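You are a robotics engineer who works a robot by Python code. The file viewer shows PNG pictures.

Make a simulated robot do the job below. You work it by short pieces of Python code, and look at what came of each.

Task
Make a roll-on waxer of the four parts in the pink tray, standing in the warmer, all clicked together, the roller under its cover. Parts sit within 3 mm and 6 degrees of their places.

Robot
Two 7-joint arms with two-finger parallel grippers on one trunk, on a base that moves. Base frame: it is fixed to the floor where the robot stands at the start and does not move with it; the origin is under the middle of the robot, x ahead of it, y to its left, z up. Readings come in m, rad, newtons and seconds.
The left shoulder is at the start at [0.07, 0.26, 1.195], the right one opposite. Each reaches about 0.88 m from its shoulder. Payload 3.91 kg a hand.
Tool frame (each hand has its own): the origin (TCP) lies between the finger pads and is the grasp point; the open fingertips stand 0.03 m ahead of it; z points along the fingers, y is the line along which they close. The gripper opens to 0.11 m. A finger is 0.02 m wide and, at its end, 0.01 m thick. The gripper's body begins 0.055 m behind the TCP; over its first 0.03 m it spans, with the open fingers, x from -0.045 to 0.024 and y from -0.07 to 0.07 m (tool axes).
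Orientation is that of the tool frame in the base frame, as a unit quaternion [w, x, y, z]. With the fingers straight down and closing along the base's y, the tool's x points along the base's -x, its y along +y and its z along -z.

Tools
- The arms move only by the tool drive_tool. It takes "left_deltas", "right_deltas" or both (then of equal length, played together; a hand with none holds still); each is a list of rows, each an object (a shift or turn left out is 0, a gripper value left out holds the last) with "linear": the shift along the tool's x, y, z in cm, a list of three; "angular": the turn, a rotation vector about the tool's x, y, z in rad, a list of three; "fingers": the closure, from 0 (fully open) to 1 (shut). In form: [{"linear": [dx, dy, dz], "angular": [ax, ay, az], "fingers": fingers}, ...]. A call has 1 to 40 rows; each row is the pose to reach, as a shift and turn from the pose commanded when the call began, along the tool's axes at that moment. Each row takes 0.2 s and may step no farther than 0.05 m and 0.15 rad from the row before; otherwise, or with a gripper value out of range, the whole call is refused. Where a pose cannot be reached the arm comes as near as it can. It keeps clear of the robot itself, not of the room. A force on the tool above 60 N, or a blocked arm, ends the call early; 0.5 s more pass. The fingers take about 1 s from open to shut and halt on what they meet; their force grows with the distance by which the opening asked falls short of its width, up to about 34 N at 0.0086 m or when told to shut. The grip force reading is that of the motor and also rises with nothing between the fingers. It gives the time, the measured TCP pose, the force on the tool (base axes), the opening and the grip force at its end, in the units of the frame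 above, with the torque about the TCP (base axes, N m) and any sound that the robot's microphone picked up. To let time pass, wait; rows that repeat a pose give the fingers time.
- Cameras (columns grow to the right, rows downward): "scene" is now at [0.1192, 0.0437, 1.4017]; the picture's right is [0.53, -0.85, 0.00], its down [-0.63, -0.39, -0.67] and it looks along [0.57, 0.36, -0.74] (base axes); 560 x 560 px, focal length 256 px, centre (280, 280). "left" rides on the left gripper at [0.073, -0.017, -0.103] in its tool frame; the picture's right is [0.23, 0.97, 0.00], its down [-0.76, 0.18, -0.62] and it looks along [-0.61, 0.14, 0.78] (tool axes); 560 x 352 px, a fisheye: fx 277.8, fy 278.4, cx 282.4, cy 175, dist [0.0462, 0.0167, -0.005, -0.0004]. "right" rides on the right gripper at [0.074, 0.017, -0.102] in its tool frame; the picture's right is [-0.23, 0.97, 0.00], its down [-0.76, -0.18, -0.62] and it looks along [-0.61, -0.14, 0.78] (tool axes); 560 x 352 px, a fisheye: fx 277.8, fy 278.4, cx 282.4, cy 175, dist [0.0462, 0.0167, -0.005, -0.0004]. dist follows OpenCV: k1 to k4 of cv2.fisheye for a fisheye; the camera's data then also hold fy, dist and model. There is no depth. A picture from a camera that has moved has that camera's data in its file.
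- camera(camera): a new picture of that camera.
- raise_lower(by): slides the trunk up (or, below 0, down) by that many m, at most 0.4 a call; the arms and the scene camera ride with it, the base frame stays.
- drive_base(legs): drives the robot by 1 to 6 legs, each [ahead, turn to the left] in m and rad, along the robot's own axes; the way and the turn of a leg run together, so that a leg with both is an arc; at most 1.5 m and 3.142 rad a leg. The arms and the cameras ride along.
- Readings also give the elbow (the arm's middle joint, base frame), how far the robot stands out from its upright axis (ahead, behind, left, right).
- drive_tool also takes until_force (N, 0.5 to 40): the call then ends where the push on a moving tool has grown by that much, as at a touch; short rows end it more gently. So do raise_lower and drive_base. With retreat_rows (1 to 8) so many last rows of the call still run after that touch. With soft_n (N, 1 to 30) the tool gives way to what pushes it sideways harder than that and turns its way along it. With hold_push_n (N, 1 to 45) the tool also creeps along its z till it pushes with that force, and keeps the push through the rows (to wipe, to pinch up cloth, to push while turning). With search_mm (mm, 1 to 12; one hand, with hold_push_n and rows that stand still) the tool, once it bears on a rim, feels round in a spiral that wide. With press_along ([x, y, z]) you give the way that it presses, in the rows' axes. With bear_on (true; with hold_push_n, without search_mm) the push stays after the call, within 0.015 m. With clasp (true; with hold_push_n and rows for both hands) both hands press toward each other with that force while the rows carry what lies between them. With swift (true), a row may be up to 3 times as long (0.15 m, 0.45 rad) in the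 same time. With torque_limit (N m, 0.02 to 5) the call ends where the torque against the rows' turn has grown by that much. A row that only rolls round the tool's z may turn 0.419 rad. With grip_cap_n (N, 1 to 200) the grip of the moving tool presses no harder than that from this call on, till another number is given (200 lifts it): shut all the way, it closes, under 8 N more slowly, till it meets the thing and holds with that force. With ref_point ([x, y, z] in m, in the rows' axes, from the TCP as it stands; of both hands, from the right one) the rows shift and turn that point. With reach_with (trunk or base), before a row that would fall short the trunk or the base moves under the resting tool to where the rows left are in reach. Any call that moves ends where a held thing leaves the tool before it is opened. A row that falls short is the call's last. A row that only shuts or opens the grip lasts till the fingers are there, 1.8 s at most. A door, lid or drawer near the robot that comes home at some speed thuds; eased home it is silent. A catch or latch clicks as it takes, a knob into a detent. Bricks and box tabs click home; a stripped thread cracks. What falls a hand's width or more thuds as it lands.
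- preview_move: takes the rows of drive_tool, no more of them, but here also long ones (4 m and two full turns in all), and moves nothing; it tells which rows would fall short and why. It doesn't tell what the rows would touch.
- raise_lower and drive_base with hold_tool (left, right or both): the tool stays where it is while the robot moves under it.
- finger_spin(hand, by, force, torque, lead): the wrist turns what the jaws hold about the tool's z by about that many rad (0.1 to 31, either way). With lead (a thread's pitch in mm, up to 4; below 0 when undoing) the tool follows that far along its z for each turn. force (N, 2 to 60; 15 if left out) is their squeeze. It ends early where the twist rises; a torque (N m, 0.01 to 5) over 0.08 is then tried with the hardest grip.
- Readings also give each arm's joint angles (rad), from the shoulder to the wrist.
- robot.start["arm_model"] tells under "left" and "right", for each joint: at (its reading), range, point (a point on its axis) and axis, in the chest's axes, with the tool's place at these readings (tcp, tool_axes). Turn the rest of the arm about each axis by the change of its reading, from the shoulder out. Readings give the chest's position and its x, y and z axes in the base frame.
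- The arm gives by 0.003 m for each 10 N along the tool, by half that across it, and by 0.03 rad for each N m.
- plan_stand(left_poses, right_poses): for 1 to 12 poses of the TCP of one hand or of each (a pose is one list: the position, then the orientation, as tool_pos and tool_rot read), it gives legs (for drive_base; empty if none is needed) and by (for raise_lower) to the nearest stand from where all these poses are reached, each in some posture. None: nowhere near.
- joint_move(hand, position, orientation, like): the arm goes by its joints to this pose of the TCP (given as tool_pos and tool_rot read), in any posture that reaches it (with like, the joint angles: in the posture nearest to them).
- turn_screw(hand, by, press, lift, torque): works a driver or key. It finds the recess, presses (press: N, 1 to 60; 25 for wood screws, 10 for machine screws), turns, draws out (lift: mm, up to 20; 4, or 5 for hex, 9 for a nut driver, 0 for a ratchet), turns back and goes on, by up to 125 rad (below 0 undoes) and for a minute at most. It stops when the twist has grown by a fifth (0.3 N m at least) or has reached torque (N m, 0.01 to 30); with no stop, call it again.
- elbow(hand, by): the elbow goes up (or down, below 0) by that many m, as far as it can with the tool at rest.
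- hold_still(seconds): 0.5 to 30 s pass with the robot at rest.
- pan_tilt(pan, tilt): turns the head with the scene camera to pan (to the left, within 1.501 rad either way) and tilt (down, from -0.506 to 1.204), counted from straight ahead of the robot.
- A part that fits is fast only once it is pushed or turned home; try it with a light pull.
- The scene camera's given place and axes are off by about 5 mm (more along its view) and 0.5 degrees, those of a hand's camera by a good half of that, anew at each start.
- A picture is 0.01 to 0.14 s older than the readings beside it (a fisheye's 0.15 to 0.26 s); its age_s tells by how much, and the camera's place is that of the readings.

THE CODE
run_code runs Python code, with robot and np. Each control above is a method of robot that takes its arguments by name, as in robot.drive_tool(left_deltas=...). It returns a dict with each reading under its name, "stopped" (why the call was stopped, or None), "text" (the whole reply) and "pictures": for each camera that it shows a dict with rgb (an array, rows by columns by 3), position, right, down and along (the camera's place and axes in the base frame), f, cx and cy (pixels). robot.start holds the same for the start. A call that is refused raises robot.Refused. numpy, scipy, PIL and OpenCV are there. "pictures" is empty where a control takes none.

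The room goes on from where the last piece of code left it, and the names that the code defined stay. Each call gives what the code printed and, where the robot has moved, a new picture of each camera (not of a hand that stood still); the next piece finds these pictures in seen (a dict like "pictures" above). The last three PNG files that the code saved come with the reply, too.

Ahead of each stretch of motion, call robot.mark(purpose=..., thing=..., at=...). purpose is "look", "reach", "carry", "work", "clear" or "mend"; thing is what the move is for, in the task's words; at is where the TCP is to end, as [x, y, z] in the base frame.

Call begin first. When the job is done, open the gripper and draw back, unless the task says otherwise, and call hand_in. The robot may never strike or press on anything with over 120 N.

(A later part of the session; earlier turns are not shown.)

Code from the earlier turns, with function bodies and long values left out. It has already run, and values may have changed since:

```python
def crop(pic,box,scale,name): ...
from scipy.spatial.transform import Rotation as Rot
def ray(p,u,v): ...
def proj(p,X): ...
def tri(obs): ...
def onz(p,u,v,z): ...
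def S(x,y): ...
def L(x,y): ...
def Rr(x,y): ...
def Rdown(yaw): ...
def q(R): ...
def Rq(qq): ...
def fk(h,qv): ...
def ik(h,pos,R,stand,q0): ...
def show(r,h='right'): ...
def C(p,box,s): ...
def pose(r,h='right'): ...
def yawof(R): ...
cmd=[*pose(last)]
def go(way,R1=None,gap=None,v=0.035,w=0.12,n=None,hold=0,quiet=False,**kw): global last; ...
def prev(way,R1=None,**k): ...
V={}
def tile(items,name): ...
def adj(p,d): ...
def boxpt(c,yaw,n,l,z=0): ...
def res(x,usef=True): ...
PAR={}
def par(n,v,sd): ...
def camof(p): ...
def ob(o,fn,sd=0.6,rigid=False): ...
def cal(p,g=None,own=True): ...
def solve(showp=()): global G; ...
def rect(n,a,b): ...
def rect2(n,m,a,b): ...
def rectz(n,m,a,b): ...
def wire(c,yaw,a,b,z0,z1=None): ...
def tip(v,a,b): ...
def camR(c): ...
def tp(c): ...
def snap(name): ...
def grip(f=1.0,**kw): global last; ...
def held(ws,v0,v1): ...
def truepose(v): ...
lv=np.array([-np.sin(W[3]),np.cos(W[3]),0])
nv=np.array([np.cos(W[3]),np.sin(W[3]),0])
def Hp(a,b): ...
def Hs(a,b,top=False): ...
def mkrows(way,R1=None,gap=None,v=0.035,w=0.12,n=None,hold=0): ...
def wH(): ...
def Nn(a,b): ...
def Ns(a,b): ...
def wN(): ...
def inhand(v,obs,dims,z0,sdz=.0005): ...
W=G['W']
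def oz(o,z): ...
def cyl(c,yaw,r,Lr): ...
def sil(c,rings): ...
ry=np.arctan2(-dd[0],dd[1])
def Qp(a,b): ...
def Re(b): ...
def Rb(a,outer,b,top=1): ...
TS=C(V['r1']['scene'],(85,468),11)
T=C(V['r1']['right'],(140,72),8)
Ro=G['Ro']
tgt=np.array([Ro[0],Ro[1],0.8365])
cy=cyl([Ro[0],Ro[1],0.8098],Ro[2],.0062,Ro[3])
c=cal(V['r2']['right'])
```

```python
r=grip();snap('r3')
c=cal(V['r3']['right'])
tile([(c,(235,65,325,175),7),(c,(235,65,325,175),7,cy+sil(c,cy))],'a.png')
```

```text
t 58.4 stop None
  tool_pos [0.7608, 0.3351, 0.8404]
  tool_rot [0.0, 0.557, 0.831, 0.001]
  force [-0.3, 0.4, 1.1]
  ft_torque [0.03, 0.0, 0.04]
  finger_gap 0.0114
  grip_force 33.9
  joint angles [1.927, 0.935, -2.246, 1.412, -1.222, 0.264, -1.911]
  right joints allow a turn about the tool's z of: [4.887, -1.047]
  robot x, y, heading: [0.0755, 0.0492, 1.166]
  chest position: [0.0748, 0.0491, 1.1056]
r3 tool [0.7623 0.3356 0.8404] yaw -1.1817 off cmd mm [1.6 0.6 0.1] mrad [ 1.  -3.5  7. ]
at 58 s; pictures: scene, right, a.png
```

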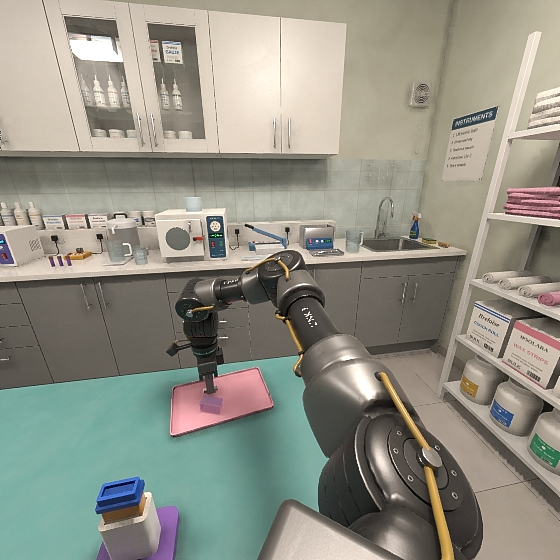

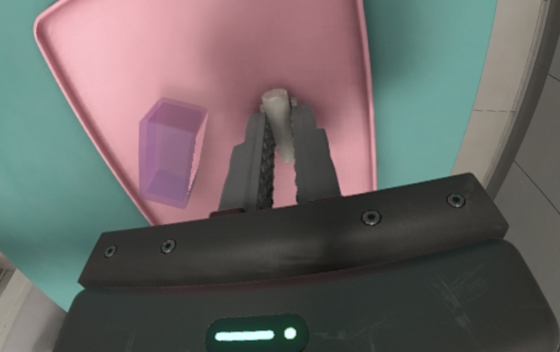

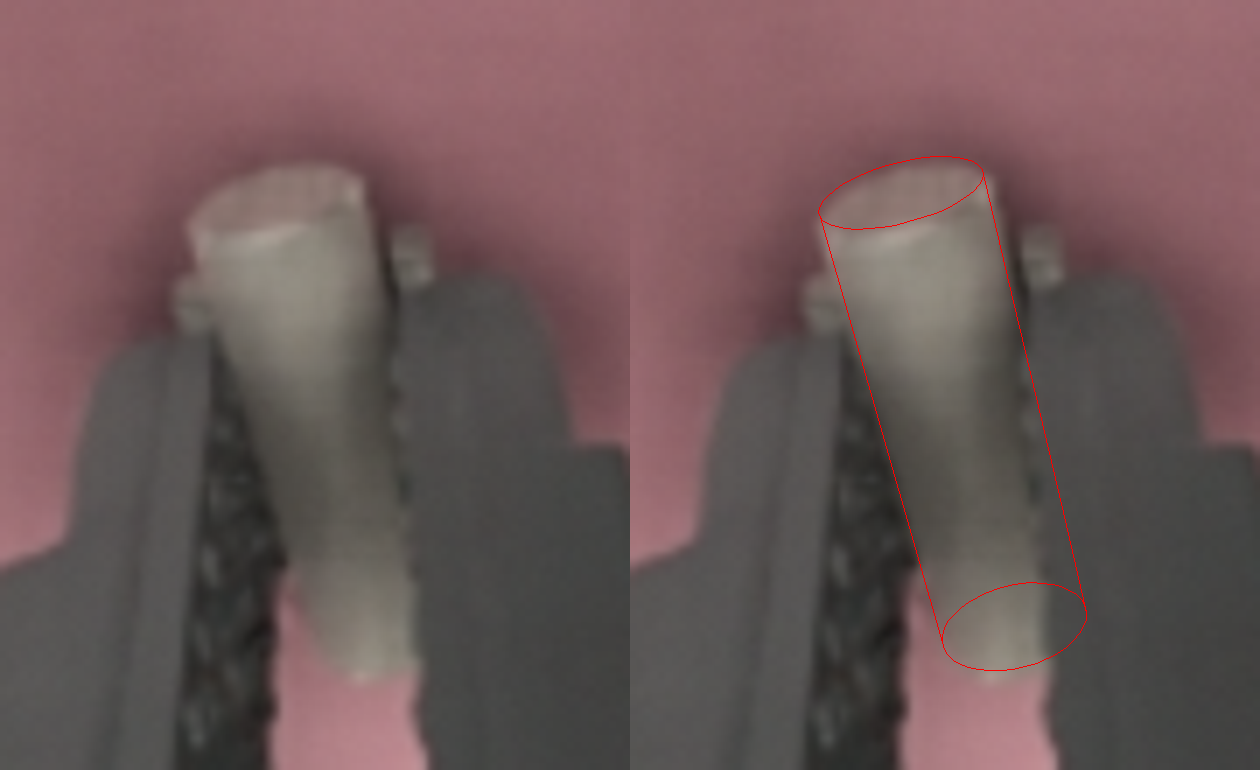

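```python
solve(['Q','Cv']);Q=G['Q'];cmd[0]=V['r3']['pose'][0].copy()
tgt=np.array([Q[0],Q[1]+0.001,1.002])
robot.mark(purpose='carry',thing='roller',at=[Q[0],Q[1],0.989])
r=go([cmd[0]+[0,0,0.035],[0.70,0.338,0.94],[0.50,0.344,1.015],tgt+[0,0.001,0]],Rot.from_rotvec([0.004,-0.004,0])*Rdown(Q[3]-np.pi/2+0.002),hold=2);snap('r4')
ws=held(cy,'r3','r4');wq=wire(Q,Q[3],*G['Hp'],Q[2])+wire(G['W'],G['W'][3],*G['W'][4:6],G['W'][2])
c=cal(V['r4']['right']);cs=cal(V['r4']['scene'])
tile([(c,(230,45,325,175),7,ws+sil(c,ws)+wq,.7),(c,(230,45,325,175),7,None,.7)],'a.png')
tile([(cs,(85,460,165,545),8,ws+sil(cs,ws)+wq,.7),(cs,(85,460,165,545),8,None,.7)],'b.png')
```

```text
rms 0.55 big [(182, [-2.1, 0.1])]
Q [0.4162 0.3439 0.9575 0.2605] +- [0.0003 0.0004 0.0016 0.0049]
Cv [ 0.7014  0.3121  0.8312 -0.1534  0.0293  0.0549] +- [0.0004 0.0005 0.0016 0.0068 0.0004 0.0005]
t 62.1 stop None
  tool_pos [0.415, 0.3453, 1.0013]
  tool_rot [-0.001, 0.606, 0.795, 0.001]
  force [0.2, -0.2, 0.9]
  ft_torque [0.0, 0.02, -0.03]
  finger_gap 0.0113
  grip_force 33.7
  joint angles [2.306, 0.52, -1.953, 2.267, -1.166, 0.48, -0.518]
  right joints allow a turn about the tool's z of: [3.491, -2.443]
  robot x, y, heading: [0.0755, 0.0492, 1.166]
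  chest position: [0.0749, 0.0493, 1.1054]
  err mm [-1.2 -0.6 -0.7] rot mrad [-1.2  4.4  5.7]
r4 tool [0.4153 0.3441 1.0014] yaw -1.3015 off cmd mm [-0.9 -1.7 -0.6] mrad [0.9 4.4 6.9]
at 62 s; pictures: scene, right, a.png, b.png
```

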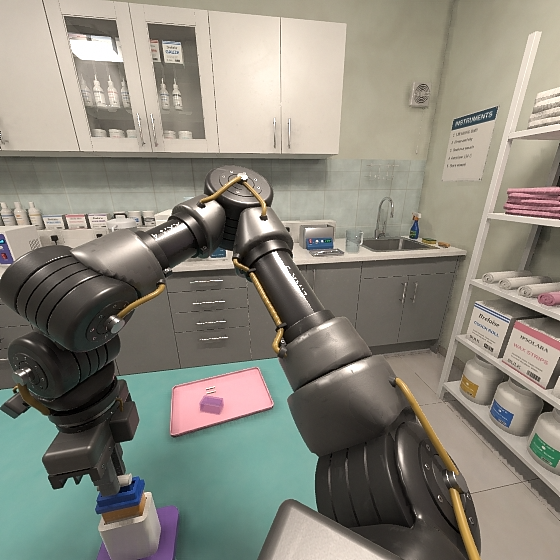

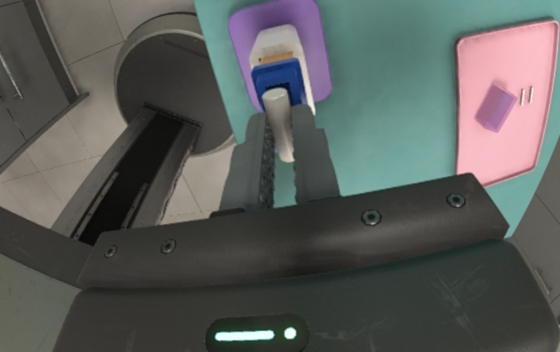

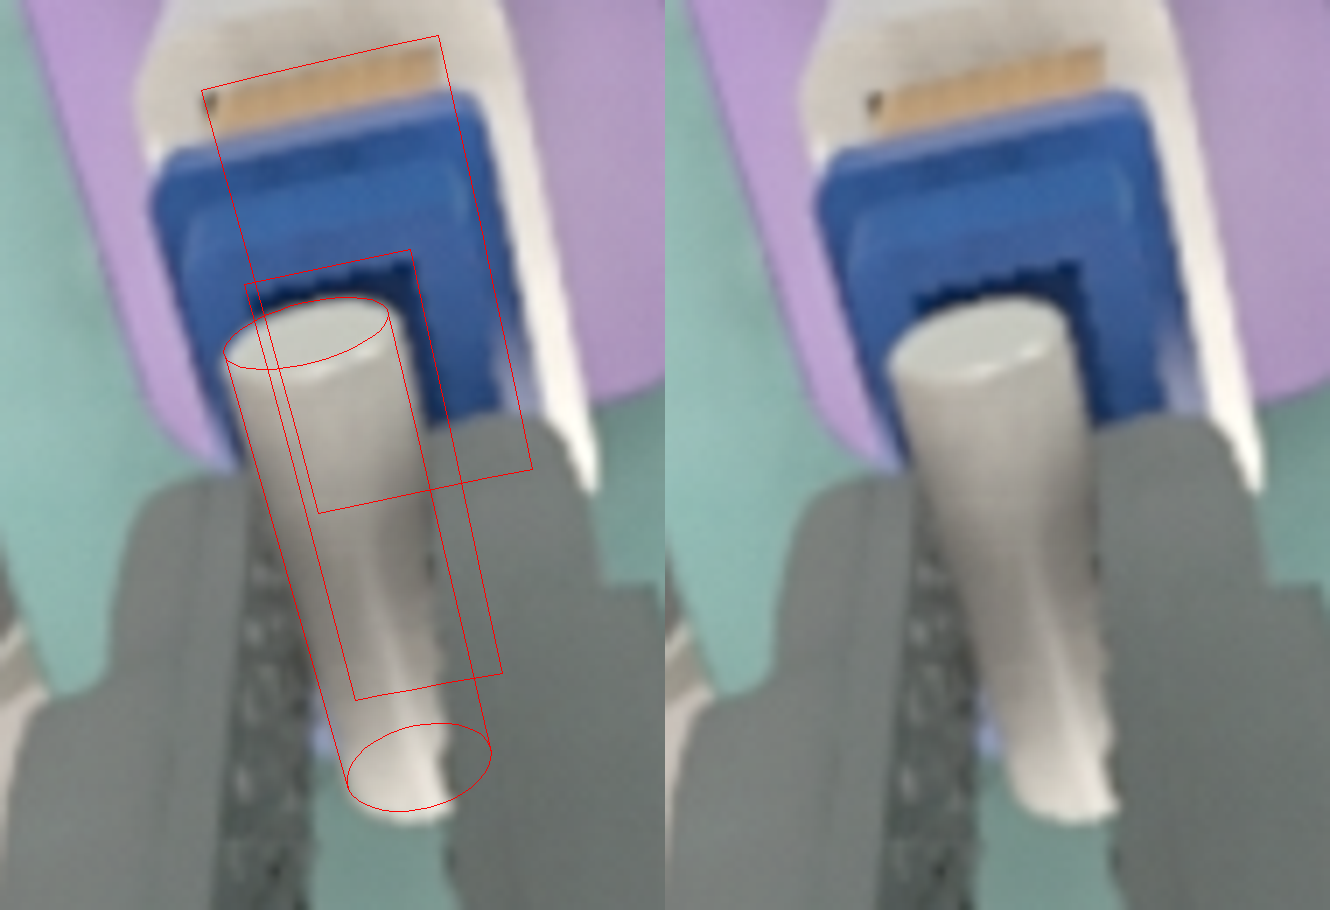

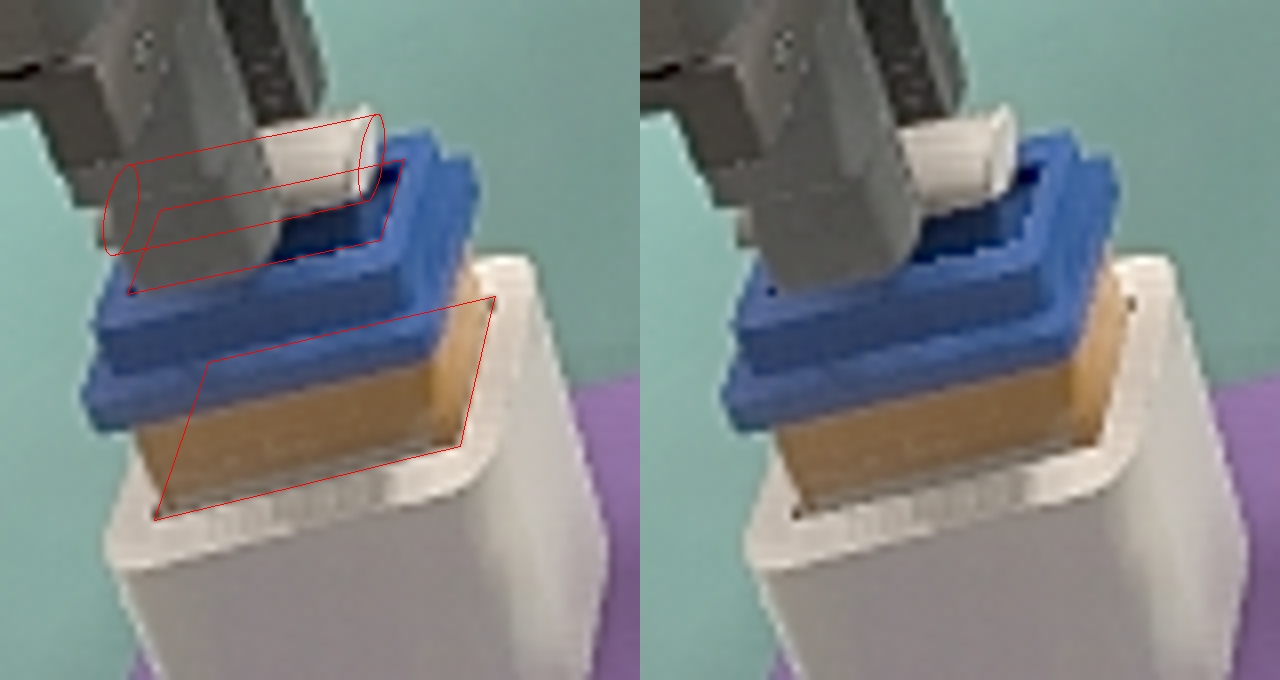

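```python
T=C(V['r4']['right'],(230-95,45),7)
ob(T(866,96),rect('W',-1,1),.5);ob(T(1104,42),rect('W',1,1),.5);ob(T(911,295),Qp(-1,1),.4);ob(T(1080,258),Qp(1,1),.4)
T2=C(V['r2']['right'],(235,65),7);ob(T2(281,198),Re(1),.5);ob(T2(389,636),Re(-1),.6)
solve(['Q','Ro'])
p2,R2=truepose('r2');z0=p2[2]-(G['floor'][0]+G['Ro'][4]);print(p2,z0)
ih=inhand('r4',[(T(977,338),(0,1)),(T(1088,778),(0,-1))],[0,G['Ro'][3]],z0)
p4,R4=truepose('r4');b=p4+R4.apply(ih[:3]);Q=G['Q']
d=Rot.from_euler('z',-W[3]).apply(b-Q[:3]);print(p4,b,'n,l,z',d,'yaw',yawof(R4)+np.pi/2,ih[3])
```

```text
rms 0.55 big [(182, [-2.2, 0.1])]
Q [0.4163 0.3438 0.9576 0.2602] +- [0.0003 0.0004 0.0016 0.0047]
Ro [0.7621 0.335  0.3859 0.0399 0.0062] +- [0.0003 0.0003 0.0048 0.0003 0.0002]
[0.7618 0.3357 0.8401] 0.030339717390295395
in hand [-0.0009 -0.0002  0.0302  0.0074] [ 0.1  0.6 -0.1 -0.8 -0.3]
[0.4152 0.3446 1.0012] [0.4152 0.3439 0.971 ] n,l,z [-0.001   0.0003  0.0134] yaw 0.26922441024756383 0.007436467075805464
at 62 s; pictures: none, as the robot has not moved
```

```python
robot.mark(purpose='carry',thing='roller',at=[Q[0],Q[1],0.989])
p1=cmd[0]+0.0010*nv-0.0004*lv
r=go([p1+[0,0,-0.004],p1+[0,0,-0.0155]],n=7,until_force=5);snap('r5')
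tile([(V['r5']['right'],(230,45,325,175),7,None,.7),(V['r5']['scene'],(85,460,165,545),8,None,.7)],'a.png')
```

```text
t 64.1 stop stopped in row 7 (right hand): the force on the tool changed by as much as was asked; the commanded pose now lies on the row's line, as far along as the tool got
  tool_pos [0.4157, 0.3453, 0.9873]
  tool_rot [-0.001, 0.606, 0.795, 0.001]
  force [-0.2, 0.0, 0.7]
  ft_torque [-0.01, -0.01, -0.01]
  finger_gap 0.0113
  grip_force 34.2
  joint angles [2.274, 0.524, -1.962, 2.279, -1.162, 0.442, -0.517]
  right joints allow a turn about the tool's z of: [3.491, -2.443]
  robot x, y, heading: [0.0755, 0.0492, 1.166]
  chest position: [0.0747, 0.0491, 1.1054]
  stopped in row 7 (right hand): the force on the tool changed by as much as was asked; the commanded pose now lies on the row's line, as far along as the tool got
  err mm [-1.6 -0.5  0.8] rot mrad [-1.2  4.4  5.7]
r5 tool [0.4172 0.3438 0.9887] yaw -1.3025 off cmd mm [ 1.5 -1.5  1.4] mrad [1.5 3.  5.8]
at 64 s; pictures: scene, right, a.png
```

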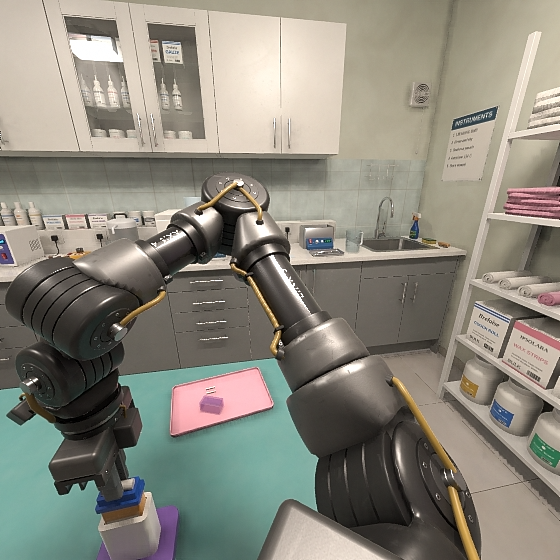

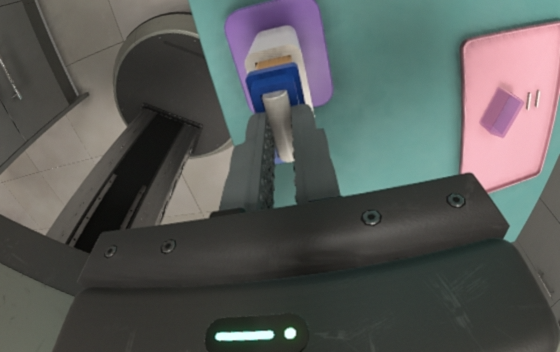

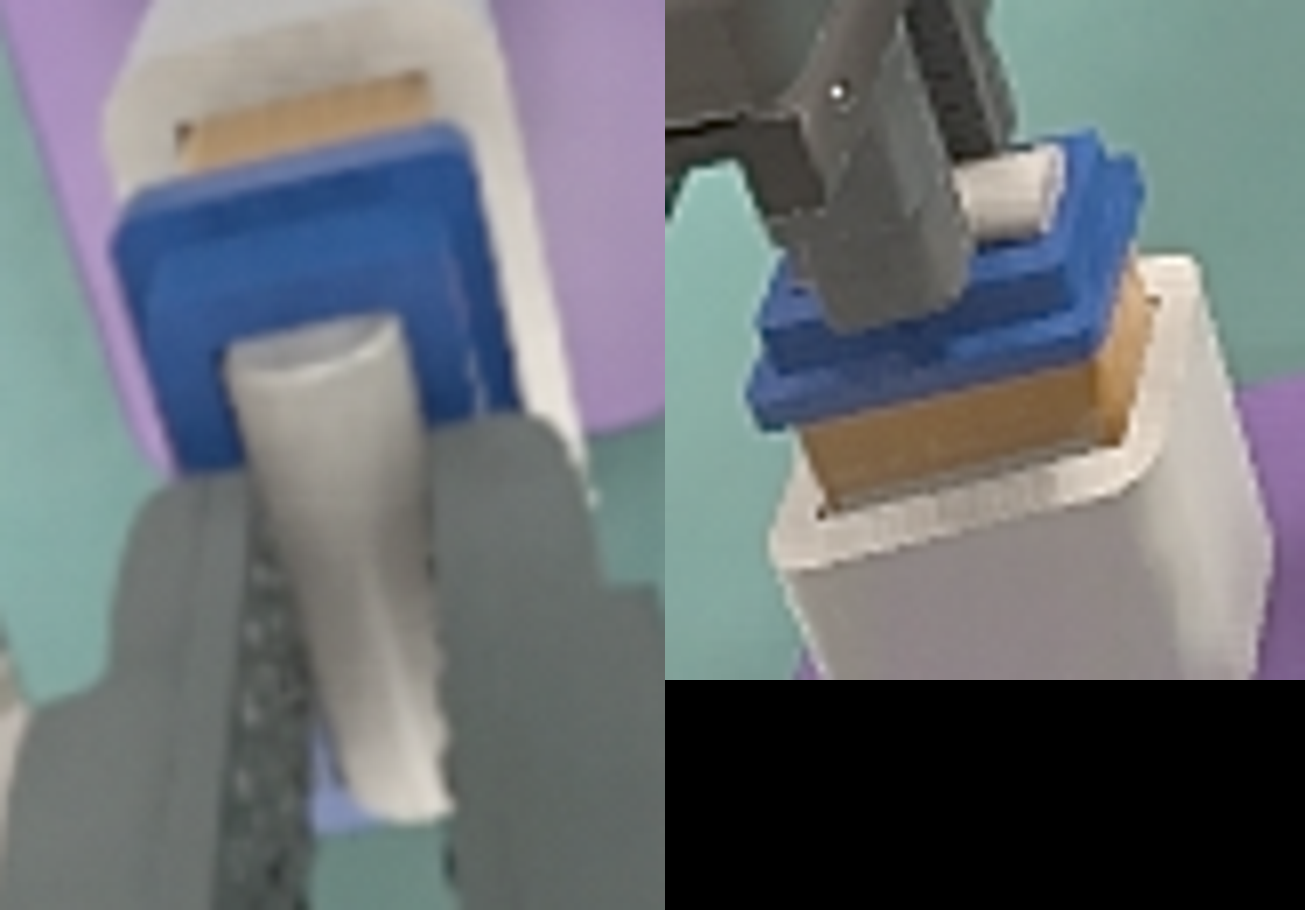

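```python
robot.mark(purpose='reach',thing='top of the roller',at=[Q[0],Q[1],1.001])
r=grip(1-0.017/0.11);snap('r6')
r=go([cmd[0]+[0,0,0.013]],n=3,hold=0);snap('r7')
tile([(V['r6']['right'],(230,45,325,175),7,None,.7),(V['r7']['right'],(230,45,325,175),7,None,.7)],'a.png')
tile([(V['r6']['scene'],(85,460,165,545),8,None,.7),(V['r7']['scene'],(85,460,165,545),8,None,.7)],'b.png')
```

```text
t 64.8 stop None
  tool_pos [0.4157, 0.3455, 0.9873]
  tool_rot [-0.001, 0.606, 0.795, 0.001]
  force [-0.2, 0.3, 0.3]
  ft_torque [0.05, 0.01, 0.01]
  finger_gap 0.0163
  grip_force 0.0
  joint angles [2.274, 0.524, -1.962, 2.279, -1.162, 0.442, -0.517]
  right joints allow a turn about the tool's z of: [3.491, -2.443]
  robot x, y, heading: [0.0755, 0.0492, 1.166]
  chest position: [0.0747, 0.0492, 1.1054]
r6 tool [0.4172 0.344  0.9887] yaw -1.3026 off cmd mm [ 1.5 -1.3  1.4] mrad [1.4 2.9 5.7]
t 65.7 stop None
  tool_pos [0.416, 0.3452, 1.0005]
  tool_rot [-0.002, 0.606, 0.795, 0.002]
  force [0.7, -0.8, -0.1]
  ft_torque [-0.04, -0.01, 0.0]
  finger_gap 0.0163
  grip_force 0.2
  joint angles [2.299, 0.525, -1.95, 2.267, -1.173, 0.478, -0.525]
  right joints allow a turn about the tool's z of: [3.491, -2.443]
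  robot x, y, heading: [0.0755, 0.0492, 1.166]
  chest position: [0.0747, 0.0492, 1.1054]
  err mm [ 0.3 -0.1  0.2] rot mrad [1.6 4.7 5.7]
r7 tool [0.4164 0.3447 1.0015] yaw -1.3005 off cmd mm [ 0.7 -0.6  1.2] mrad [1.8 3.6 7.8]
at 66 s; pictures: scene, right, a.png, b.png
```

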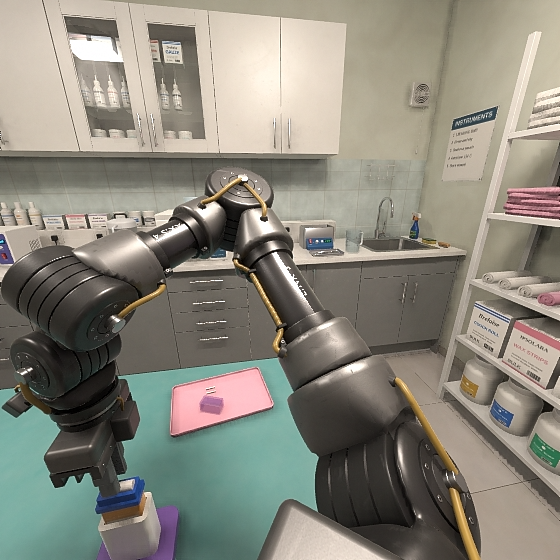

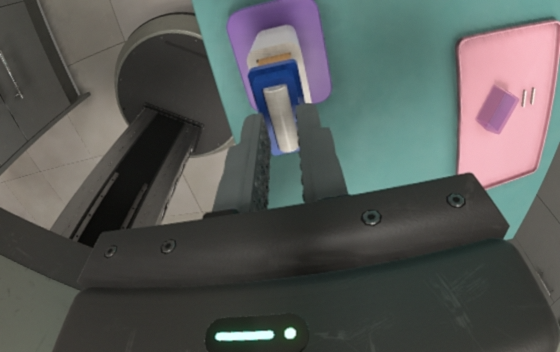

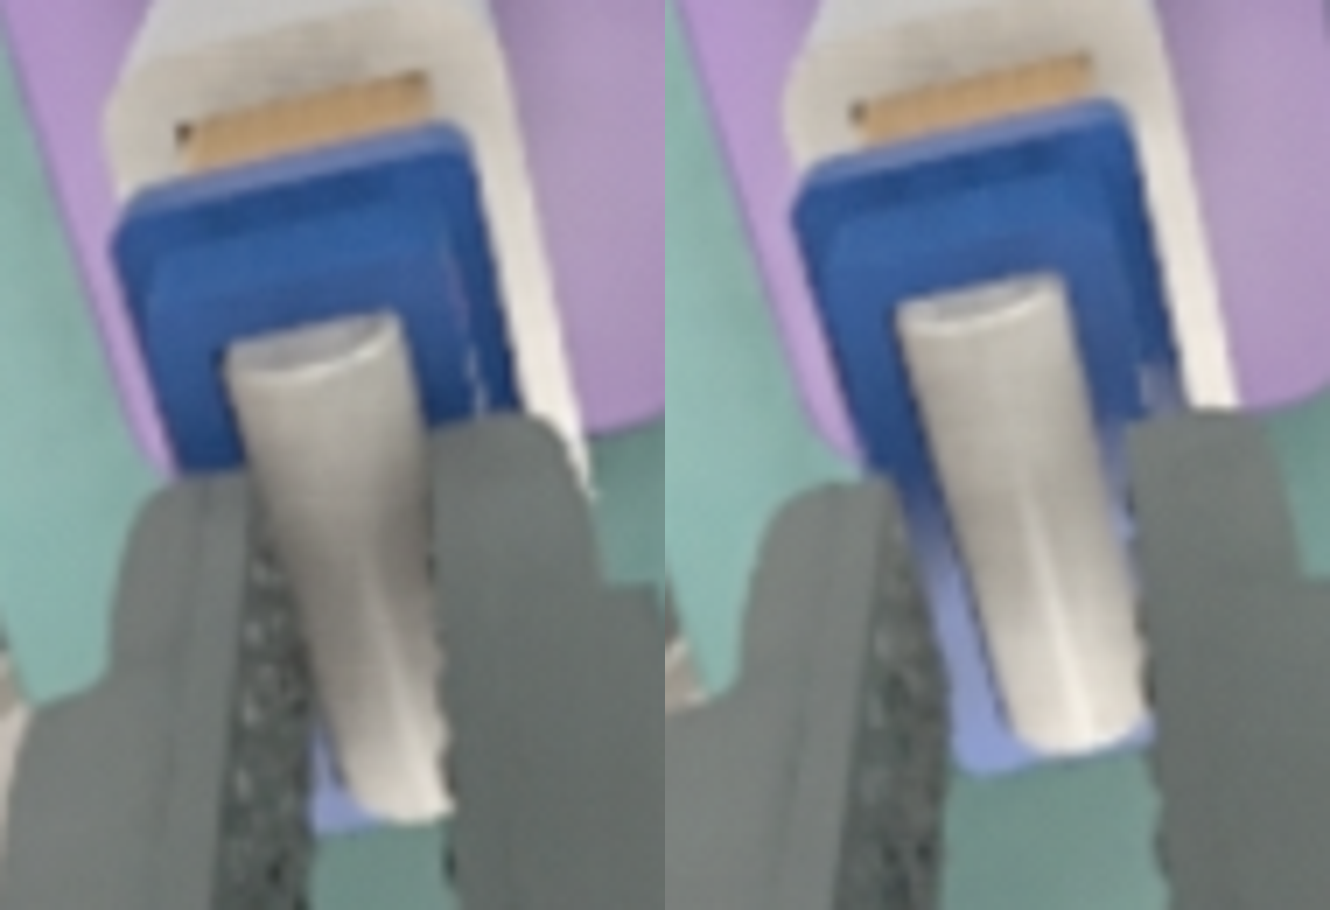

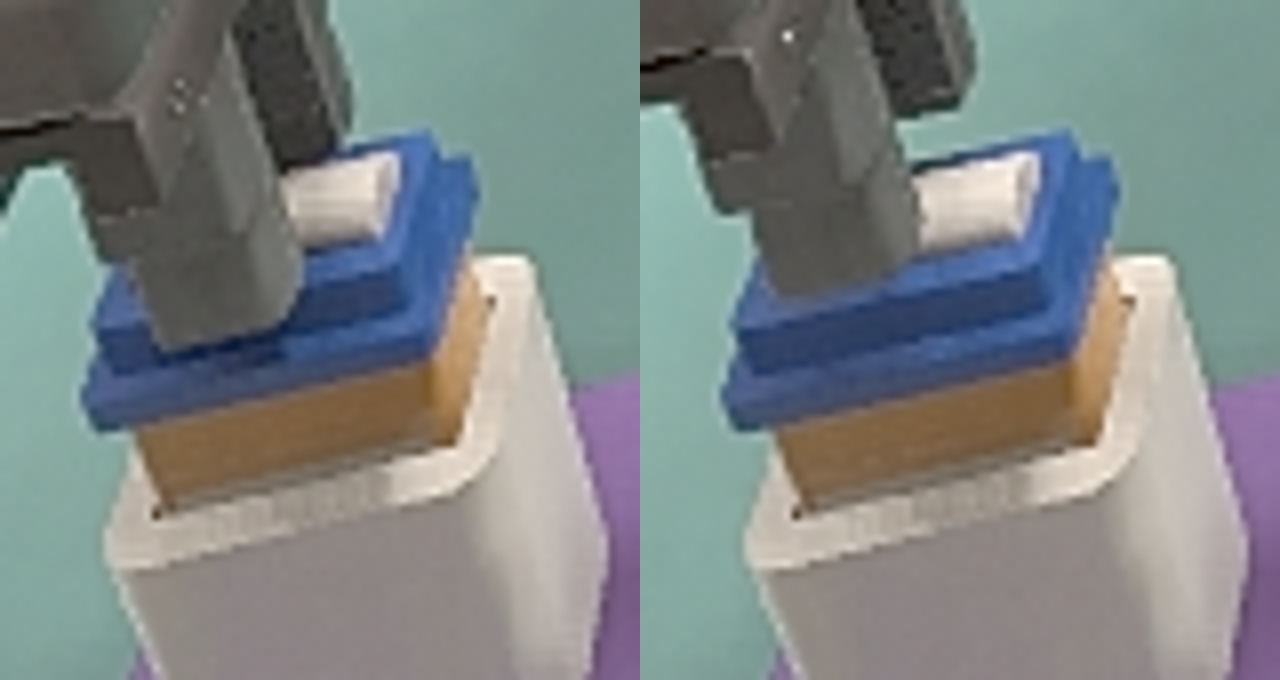

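```python
robot.mark(purpose='work',thing='roller',at=[Q[0],Q[1],0.994])
r=grip(1.0)
r=go([cmd[0]+[0,-0.0005,-0.017]],n=10,until_force=25);snap('r8')
tile([(V['r8']['right'],(230,45,325,175),7,None,.7),(V['r8']['scene'],(85,460,165,545),8,None,.7)],'a.png')
```

```text
t 66.5 stop None
  tool_pos [0.416, 0.3454, 1.0004]
  tool_rot [-0.002, 0.606, 0.795, 0.002]
  force [-1.0, 0.6, -0.3]
  ft_torque [-0.03, 0.03, 0.02]
  finger_gap 0.0
  grip_force 26.9
  joint angles [2.299, 0.525, -1.95, 2.265, -1.173, 0.478, -0.525]
  right joints allow a turn about the tool's z of: [3.491, -2.443]
  robot x, y, heading: [0.0755, 0.0492, 1.166]
  chest position: [0.0747, 0.0492, 1.1054]
t 69.2 stop stopped in row 10 (right hand): the force on the tool changed by as much as was asked; the commanded pose now lies on the row's line, as far along as the tool got
  tool_pos [0.4151, 0.3456, 0.9951]
  tool_rot [-0.002, 0.606, 0.795, 0.002]
  force [-0.1, 0.4, 4.6]
  ft_torque [0.01, -0.01, 0.03]
  finger_gap 0.0
  grip_force 26.7
  joint angles [2.283, 0.527, -1.946, 2.274, -1.175, 0.459, -0.518]
  right joints allow a turn about the tool's z of: [3.491, -2.443]
  robot x, y, heading: [0.0755, 0.0492, 1.166]
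  chest position: [0.0738, 0.0495, 1.1055]
  heard: snap
  stopped in row 10 (right hand): the force on the tool changed by as much as was asked; the commanded pose now lies on the row's line, as far along as the tool got
  err mm [-0.6  0.8 11.8] rot mrad [1.6 4.7 5.7]
r8 tool [0.4159 0.3454 0.9954] yaw -1.3004 off cmd mm [ 0.8 -0.2  0.3] mrad [2.5 4.1 8. ]
at 69 s; pictures: scene, right, a.png
```

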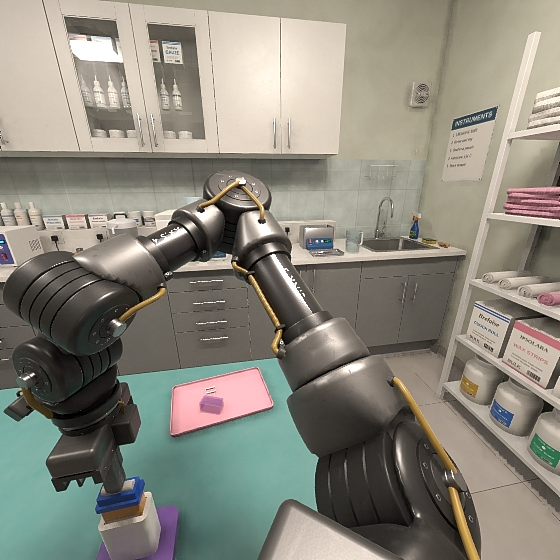

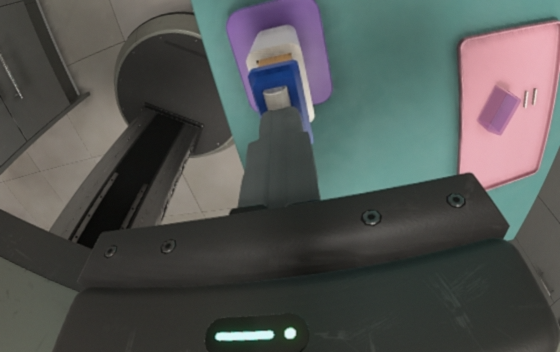

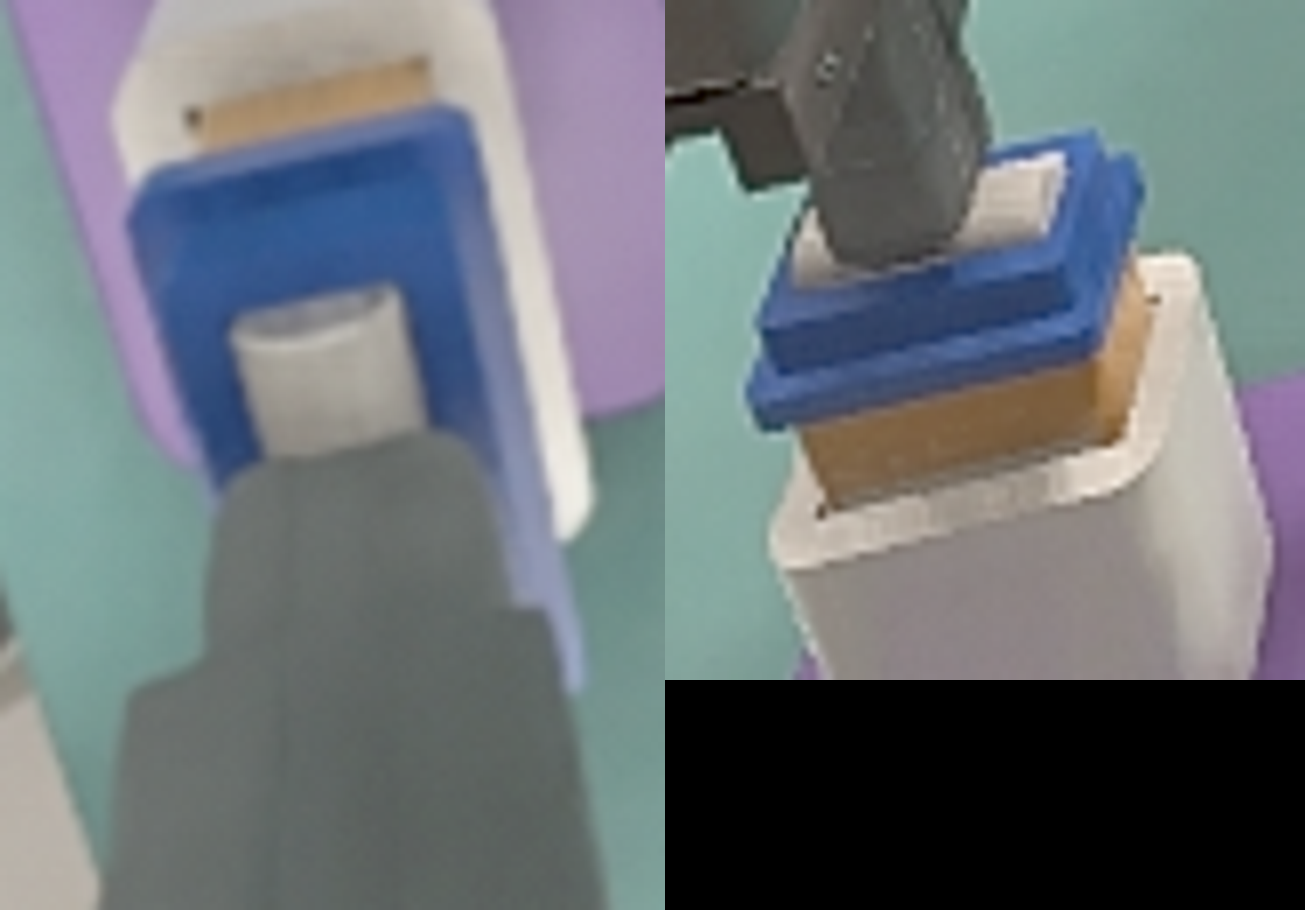

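```python
Cv=G['Cv'];cmd[0]=(V['r8']['pose'][0]+V['r8']['raw'][0])/2-[0,0,0.0013]
tgt=np.array([Cv[0],Cv[1],0.876])
robot.mark(purpose='reach',thing='cover',at=[Cv[0],Cv[1],0.846])
r=go([cmd[0]+[0,0,0.018],[0.49,0.337,1.012],[0.67,0.315,0.925],tgt+[0,-0.001,0]],Rot.from_rotvec([-0.001,0.001,0])*Rdown(Cv[3]-np.pi/2-0.006),gap=0.048,hold=2);snap('v1')
def wC():
    Cv=G['Cv'];return wire(Cv,Cv[3],Cv[4],Cv[5],Cv[2],G['floor'][0])
tile([(V['v1']['right'],(225,40,335,175),6),(cal(V['v1']['right']),(225,40,335,175),6,wC())],'a.png')
tile([(V['v1']['scene'],(85,468,165,545),8,None,.8),(cal(V['v1']['scene']),(85,468,165,545),8,wire(Q,Q[3],*G['H'][4:6],Q[2])+wq,.8)],'b.png')
```

```text
t 72.2 stop None
  tool_pos [0.703, 0.3099, 0.8752]
  tool_rot [0.002, 0.76, 0.65, -0.003]
  force [0.2, 0.2, -0.1]
  ft_torque [-0.04, 0.01, 0.02]
  finger_gap 0.049
  grip_force 0.1
  joint angles [2.128, 0.981, -2.344, 1.747, -1.234, 0.248, -1.129]
  right joints allow a turn about the tool's z of: [4.189, -1.92]
  robot x, y, heading: [0.0755, 0.0492, 1.166]
  chest position: [0.0749, 0.0498, 1.105]
  err mm [ 1.5 -1.1 -0.8] rot mrad [-5.9  1.   4. ]
v1 tool [0.7018 0.3088 0.8767] yaw -1.7264 off cmd mm [ 0.3 -2.2  0.7] mrad [-5.   1.4  4.2]
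at 72 s; pictures: scene, right, a.png, b.png
```

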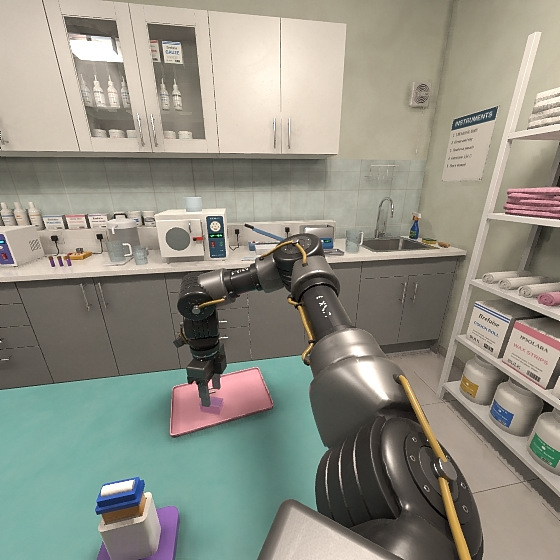

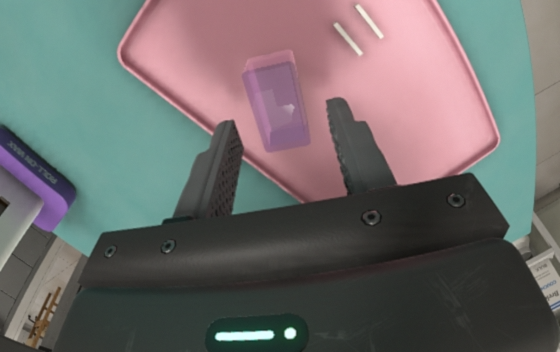

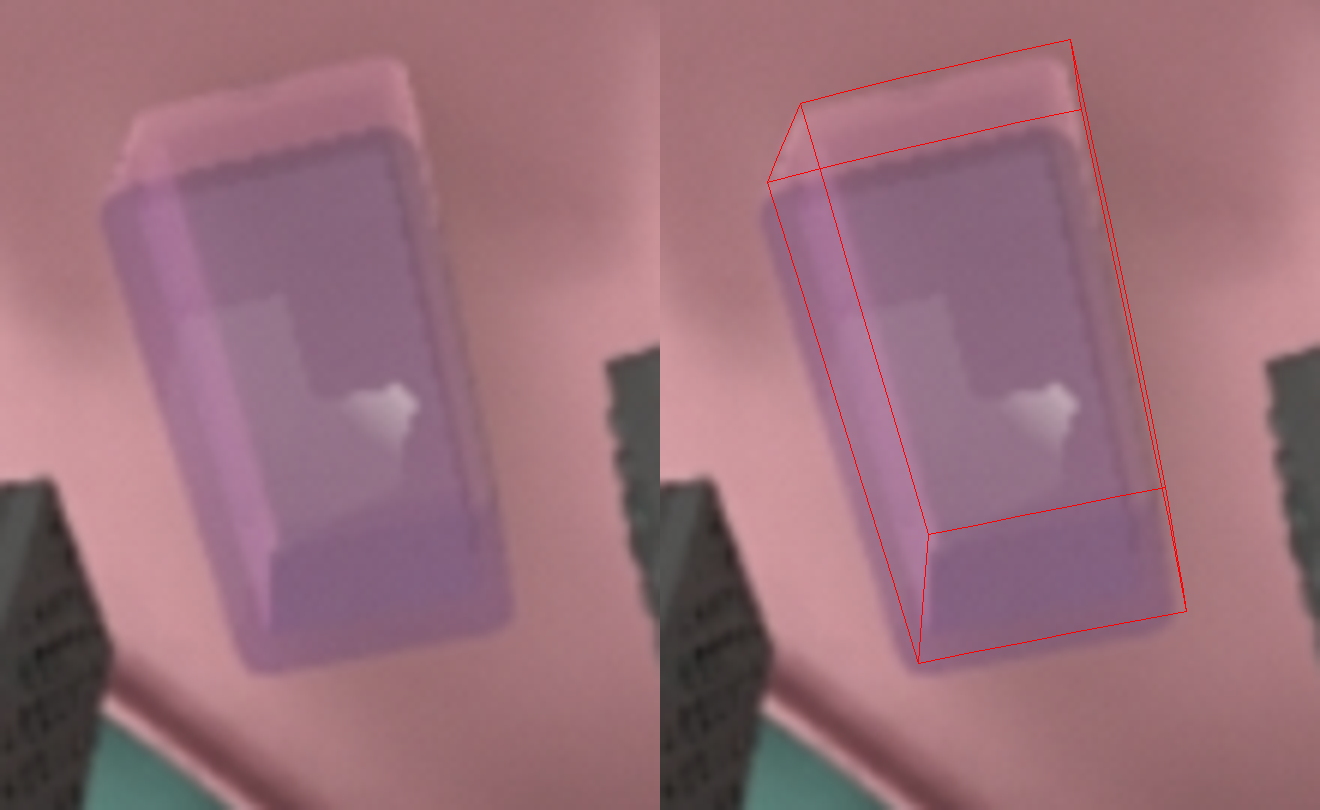

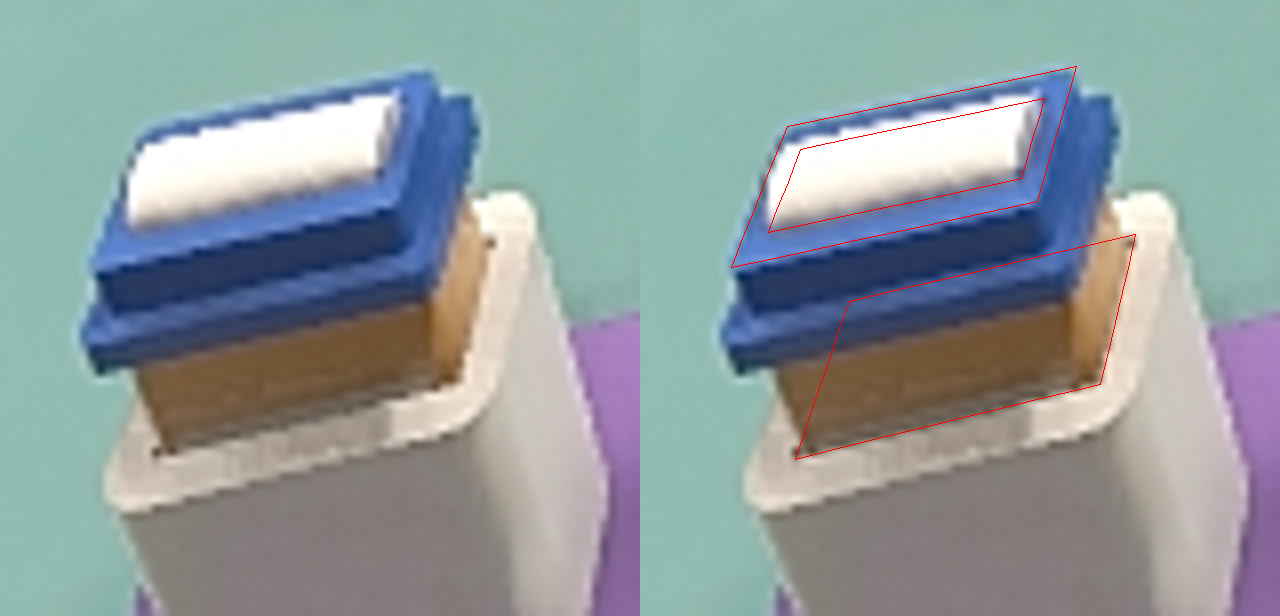

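```python
T=C(V['v1']['right'],(225,40),6)
for o,f in [(T(96,197),rect('Cv',-1,1)),(T(414,120),rect('Cv',1,1)),(T(519,625),rect('Cv',1,-1)),(T(247,680),rect('Cv',-1,-1)),(T(133,115),rectz('Cv','floor',-1,1)),(T(405,52),rectz('Cv','floor',1,1))]: ob(o,f,.5)
solve(['Cv']);Cv=G['Cv'];cmd[0]=truepose('v1')[0];print(cmd[0])
tgt=np.array([Cv[0],Cv[1],0.845])
robot.mark(purpose='reach',thing='cover',at=tgt.tolist())
dyaw=Cv[3]-np.pi/2-yawof(V['v1']['pose'][1])
r=go([tgt+[0,0,0.018],tgt],Rot.from_rotvec([0.005,-0.001,dyaw])*cmd[1],gap=0.04,v=0.012,hold=1);snap('v2')
if not r['stopped'] and np.linalg.norm(V['v2']['pose'][0]-tgt)<0.0025:
    r=grip();import time;time.sleep(0.3);snap('v3')
    tile([(cal(V['v2']['right']),(225,55,335,205),6,wC()),(cal(V['v3']['right']),(225,55,335,205),6,wC())],'a.png')
```

```text
rms 0.55 big [(182, [-2.5, -0.0])]
Cv [ 0.7012  0.3119  0.8315 -0.1562  0.0296  0.0552] +- [0.0003 0.0004 0.0016 0.0039 0.0002 0.0004]
[0.7026 0.3093 0.8762]
t 73.5 stop None
  tool_pos [0.701, 0.3115, 0.8429]
  tool_rot [-0.002, 0.76, 0.65, -0.001]
  force [-0.1, 0.3, 0.3]
  ft_torque [-0.01, 0.0, 0.01]
  finger_gap 0.04
  grip_force 0.1
  joint angles [2.03, 0.991, -2.3, 1.737, -1.197, 0.19, -1.129]
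  right joints allow a turn about the tool's z of: [4.189, -1.92]
  robot x, y, heading: [0.0755, 0.0492, 1.166]
  chest position: [0.0751, 0.0499, 1.1045]
  err mm [-0.2 -0.4 -2.1] rot mrad [-2.3  4.1  4.6]
v2 tool [0.7011 0.3113 0.8452] yaw -1.7276 off cmd mm [-0.1 -0.6  0.2] mrad [-2.7  5.7  3.5]
t 74.3 stop None
  tool_pos [0.7008, 0.3116, 0.8429]
  tool_rot [-0.002, 0.76, 0.65, -0.001]
  force [0.0, -0.5, -1.0]
  ft_torque [-0.01, -0.02, -0.02]
  finger_gap 0.0292
  grip_force 33.5
  joint angles [2.03, 0.991, -2.3, 1.737, -1.197, 0.19, -1.129]
  right joints allow a turn about the tool's z of: [4.189, -1.92]
  robot x, y, heading: [0.0755, 0.0492, 1.166]
  chest position: [0.075, 0.0498, 1.1045]
v3 tool [0.701  0.3113 0.8451] yaw -1.7276 off cmd mm [-0.2 -0.6  0.1] mrad [-2.6  5.7  3.5]
at 74 s; pictures: scene, right, a.png
```

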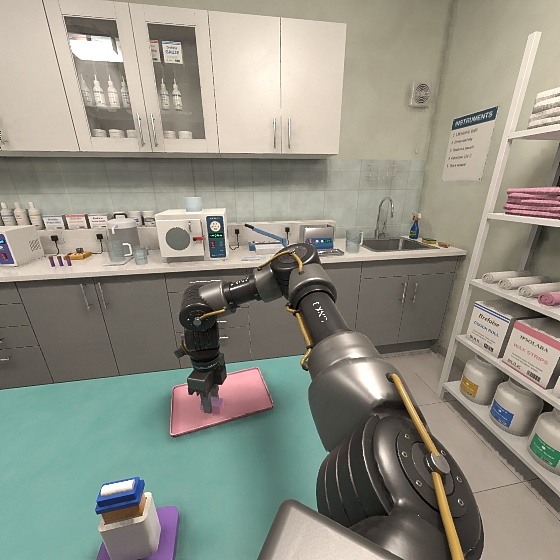

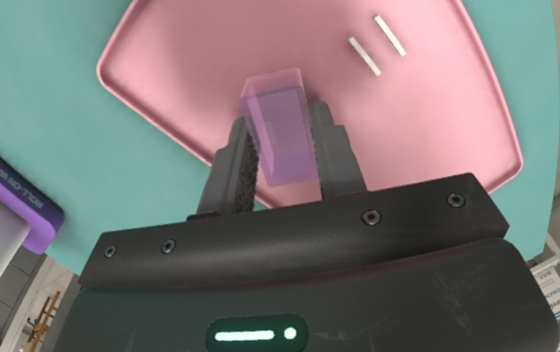

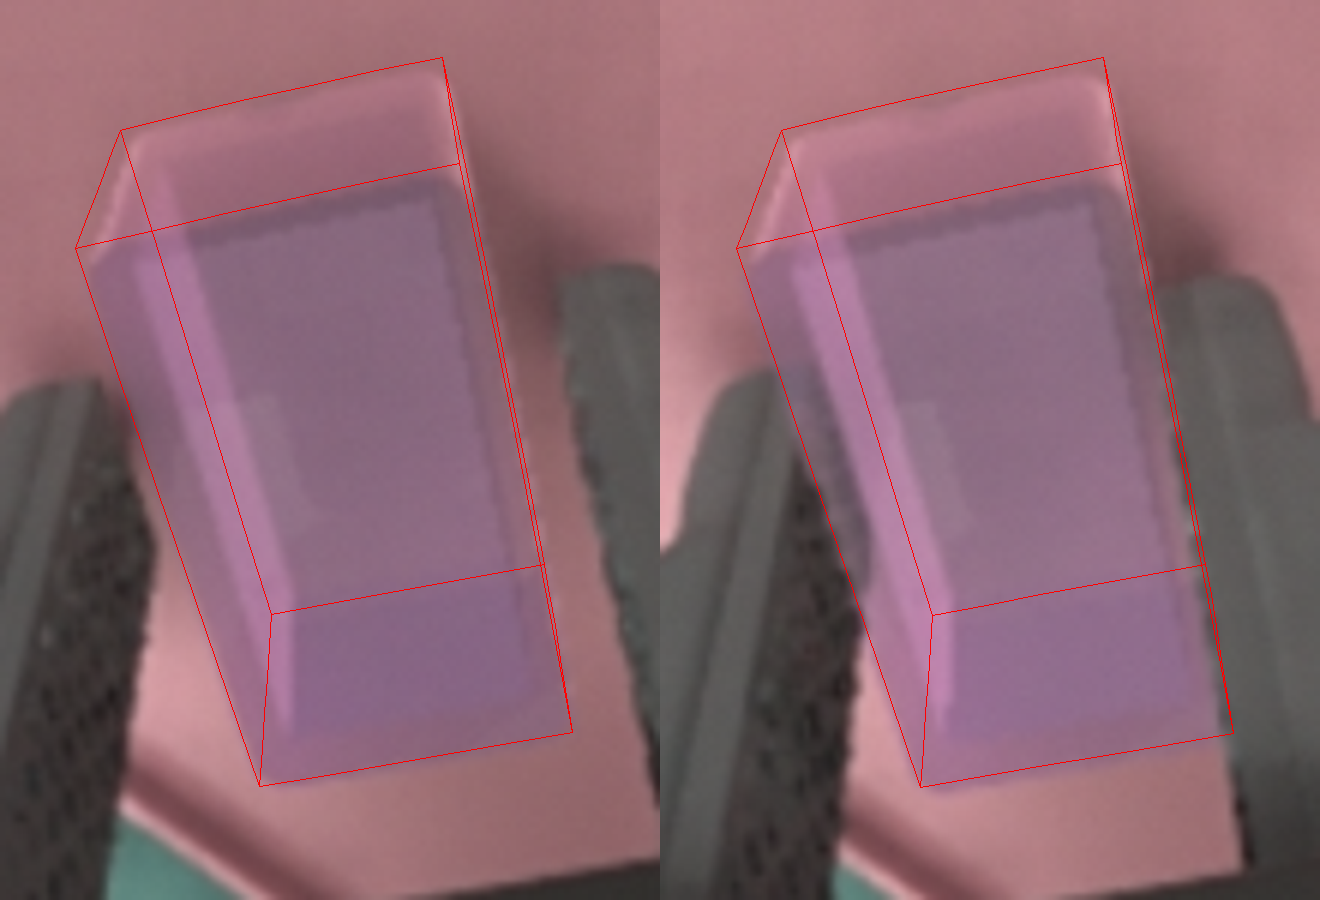

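```python
Q=G['Q'];cmd[0]=V['v3']['pose'][0]+[0,0.0003,-0.0008]
tgt=np.array([Q[0],Q[1],1.0105])
robot.mark(purpose='carry',thing='cover',at=[Q[0],Q[1],0.985])
r=go([cmd[0]+[0,0,0.03],[0.655,0.317,0.94],[0.49,0.336,1.024],tgt+[0.0003,0.0003,0]],Rot.from_rotvec([0.002,-0.001,0])*Rdown(Q[3]-np.pi/2-0.003),hold=2);snap('v4')
ws=held(wC(),'v3','v4');wq=wire(Q,Q[3],*G['Hs'][:2],Q[2]-G['H'][2]+G['Hs'][2])+wire(G['W'],G['W'][3],*G['W'][4:6],G['W'][2])
c=cal(V['v4']['right']);cs=cal(V['v4']['scene'])
tile([(c,(225,40,335,195),6,ws+wq,.7),(c,(225,40,335,195),6,None,.7)],'a.png')
tile([(cs,(85,455,165,545),8,ws+wq,.7),(cs,(85,455,165,545),8,None,.7)],'b.png')
```

```text
t 77.6 stop None
  tool_pos [0.417, 0.3448, 1.0113]
  tool_rot [0.0, 0.609, 0.793, -0.001]
  force [-1.0, 0.1, 0.3]
  ft_torque [-0.01, 0.03, 0.02]
  finger_gap 0.0292
  grip_force 34.1
  joint angles [2.347, 0.518, -1.984, 2.251, -1.143, 0.517, -0.531]
  right joints allow a turn about the tool's z of: [3.491, -2.443]
  robot x, y, heading: [0.0755, 0.0492, 1.166]
  chest position: [0.0744, 0.0487, 1.1044]
  err mm [0.4 0.7 0.8] rot mrad [-3.6  2.2  4. ]
v4 tool [0.4158 0.3451 1.0118] yaw -1.3087 off cmd mm [-0.8  1.   1.3] mrad [-2.5  5.1  5.1]
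at 78 s; pictures: scene, right, a.png, b.png
```

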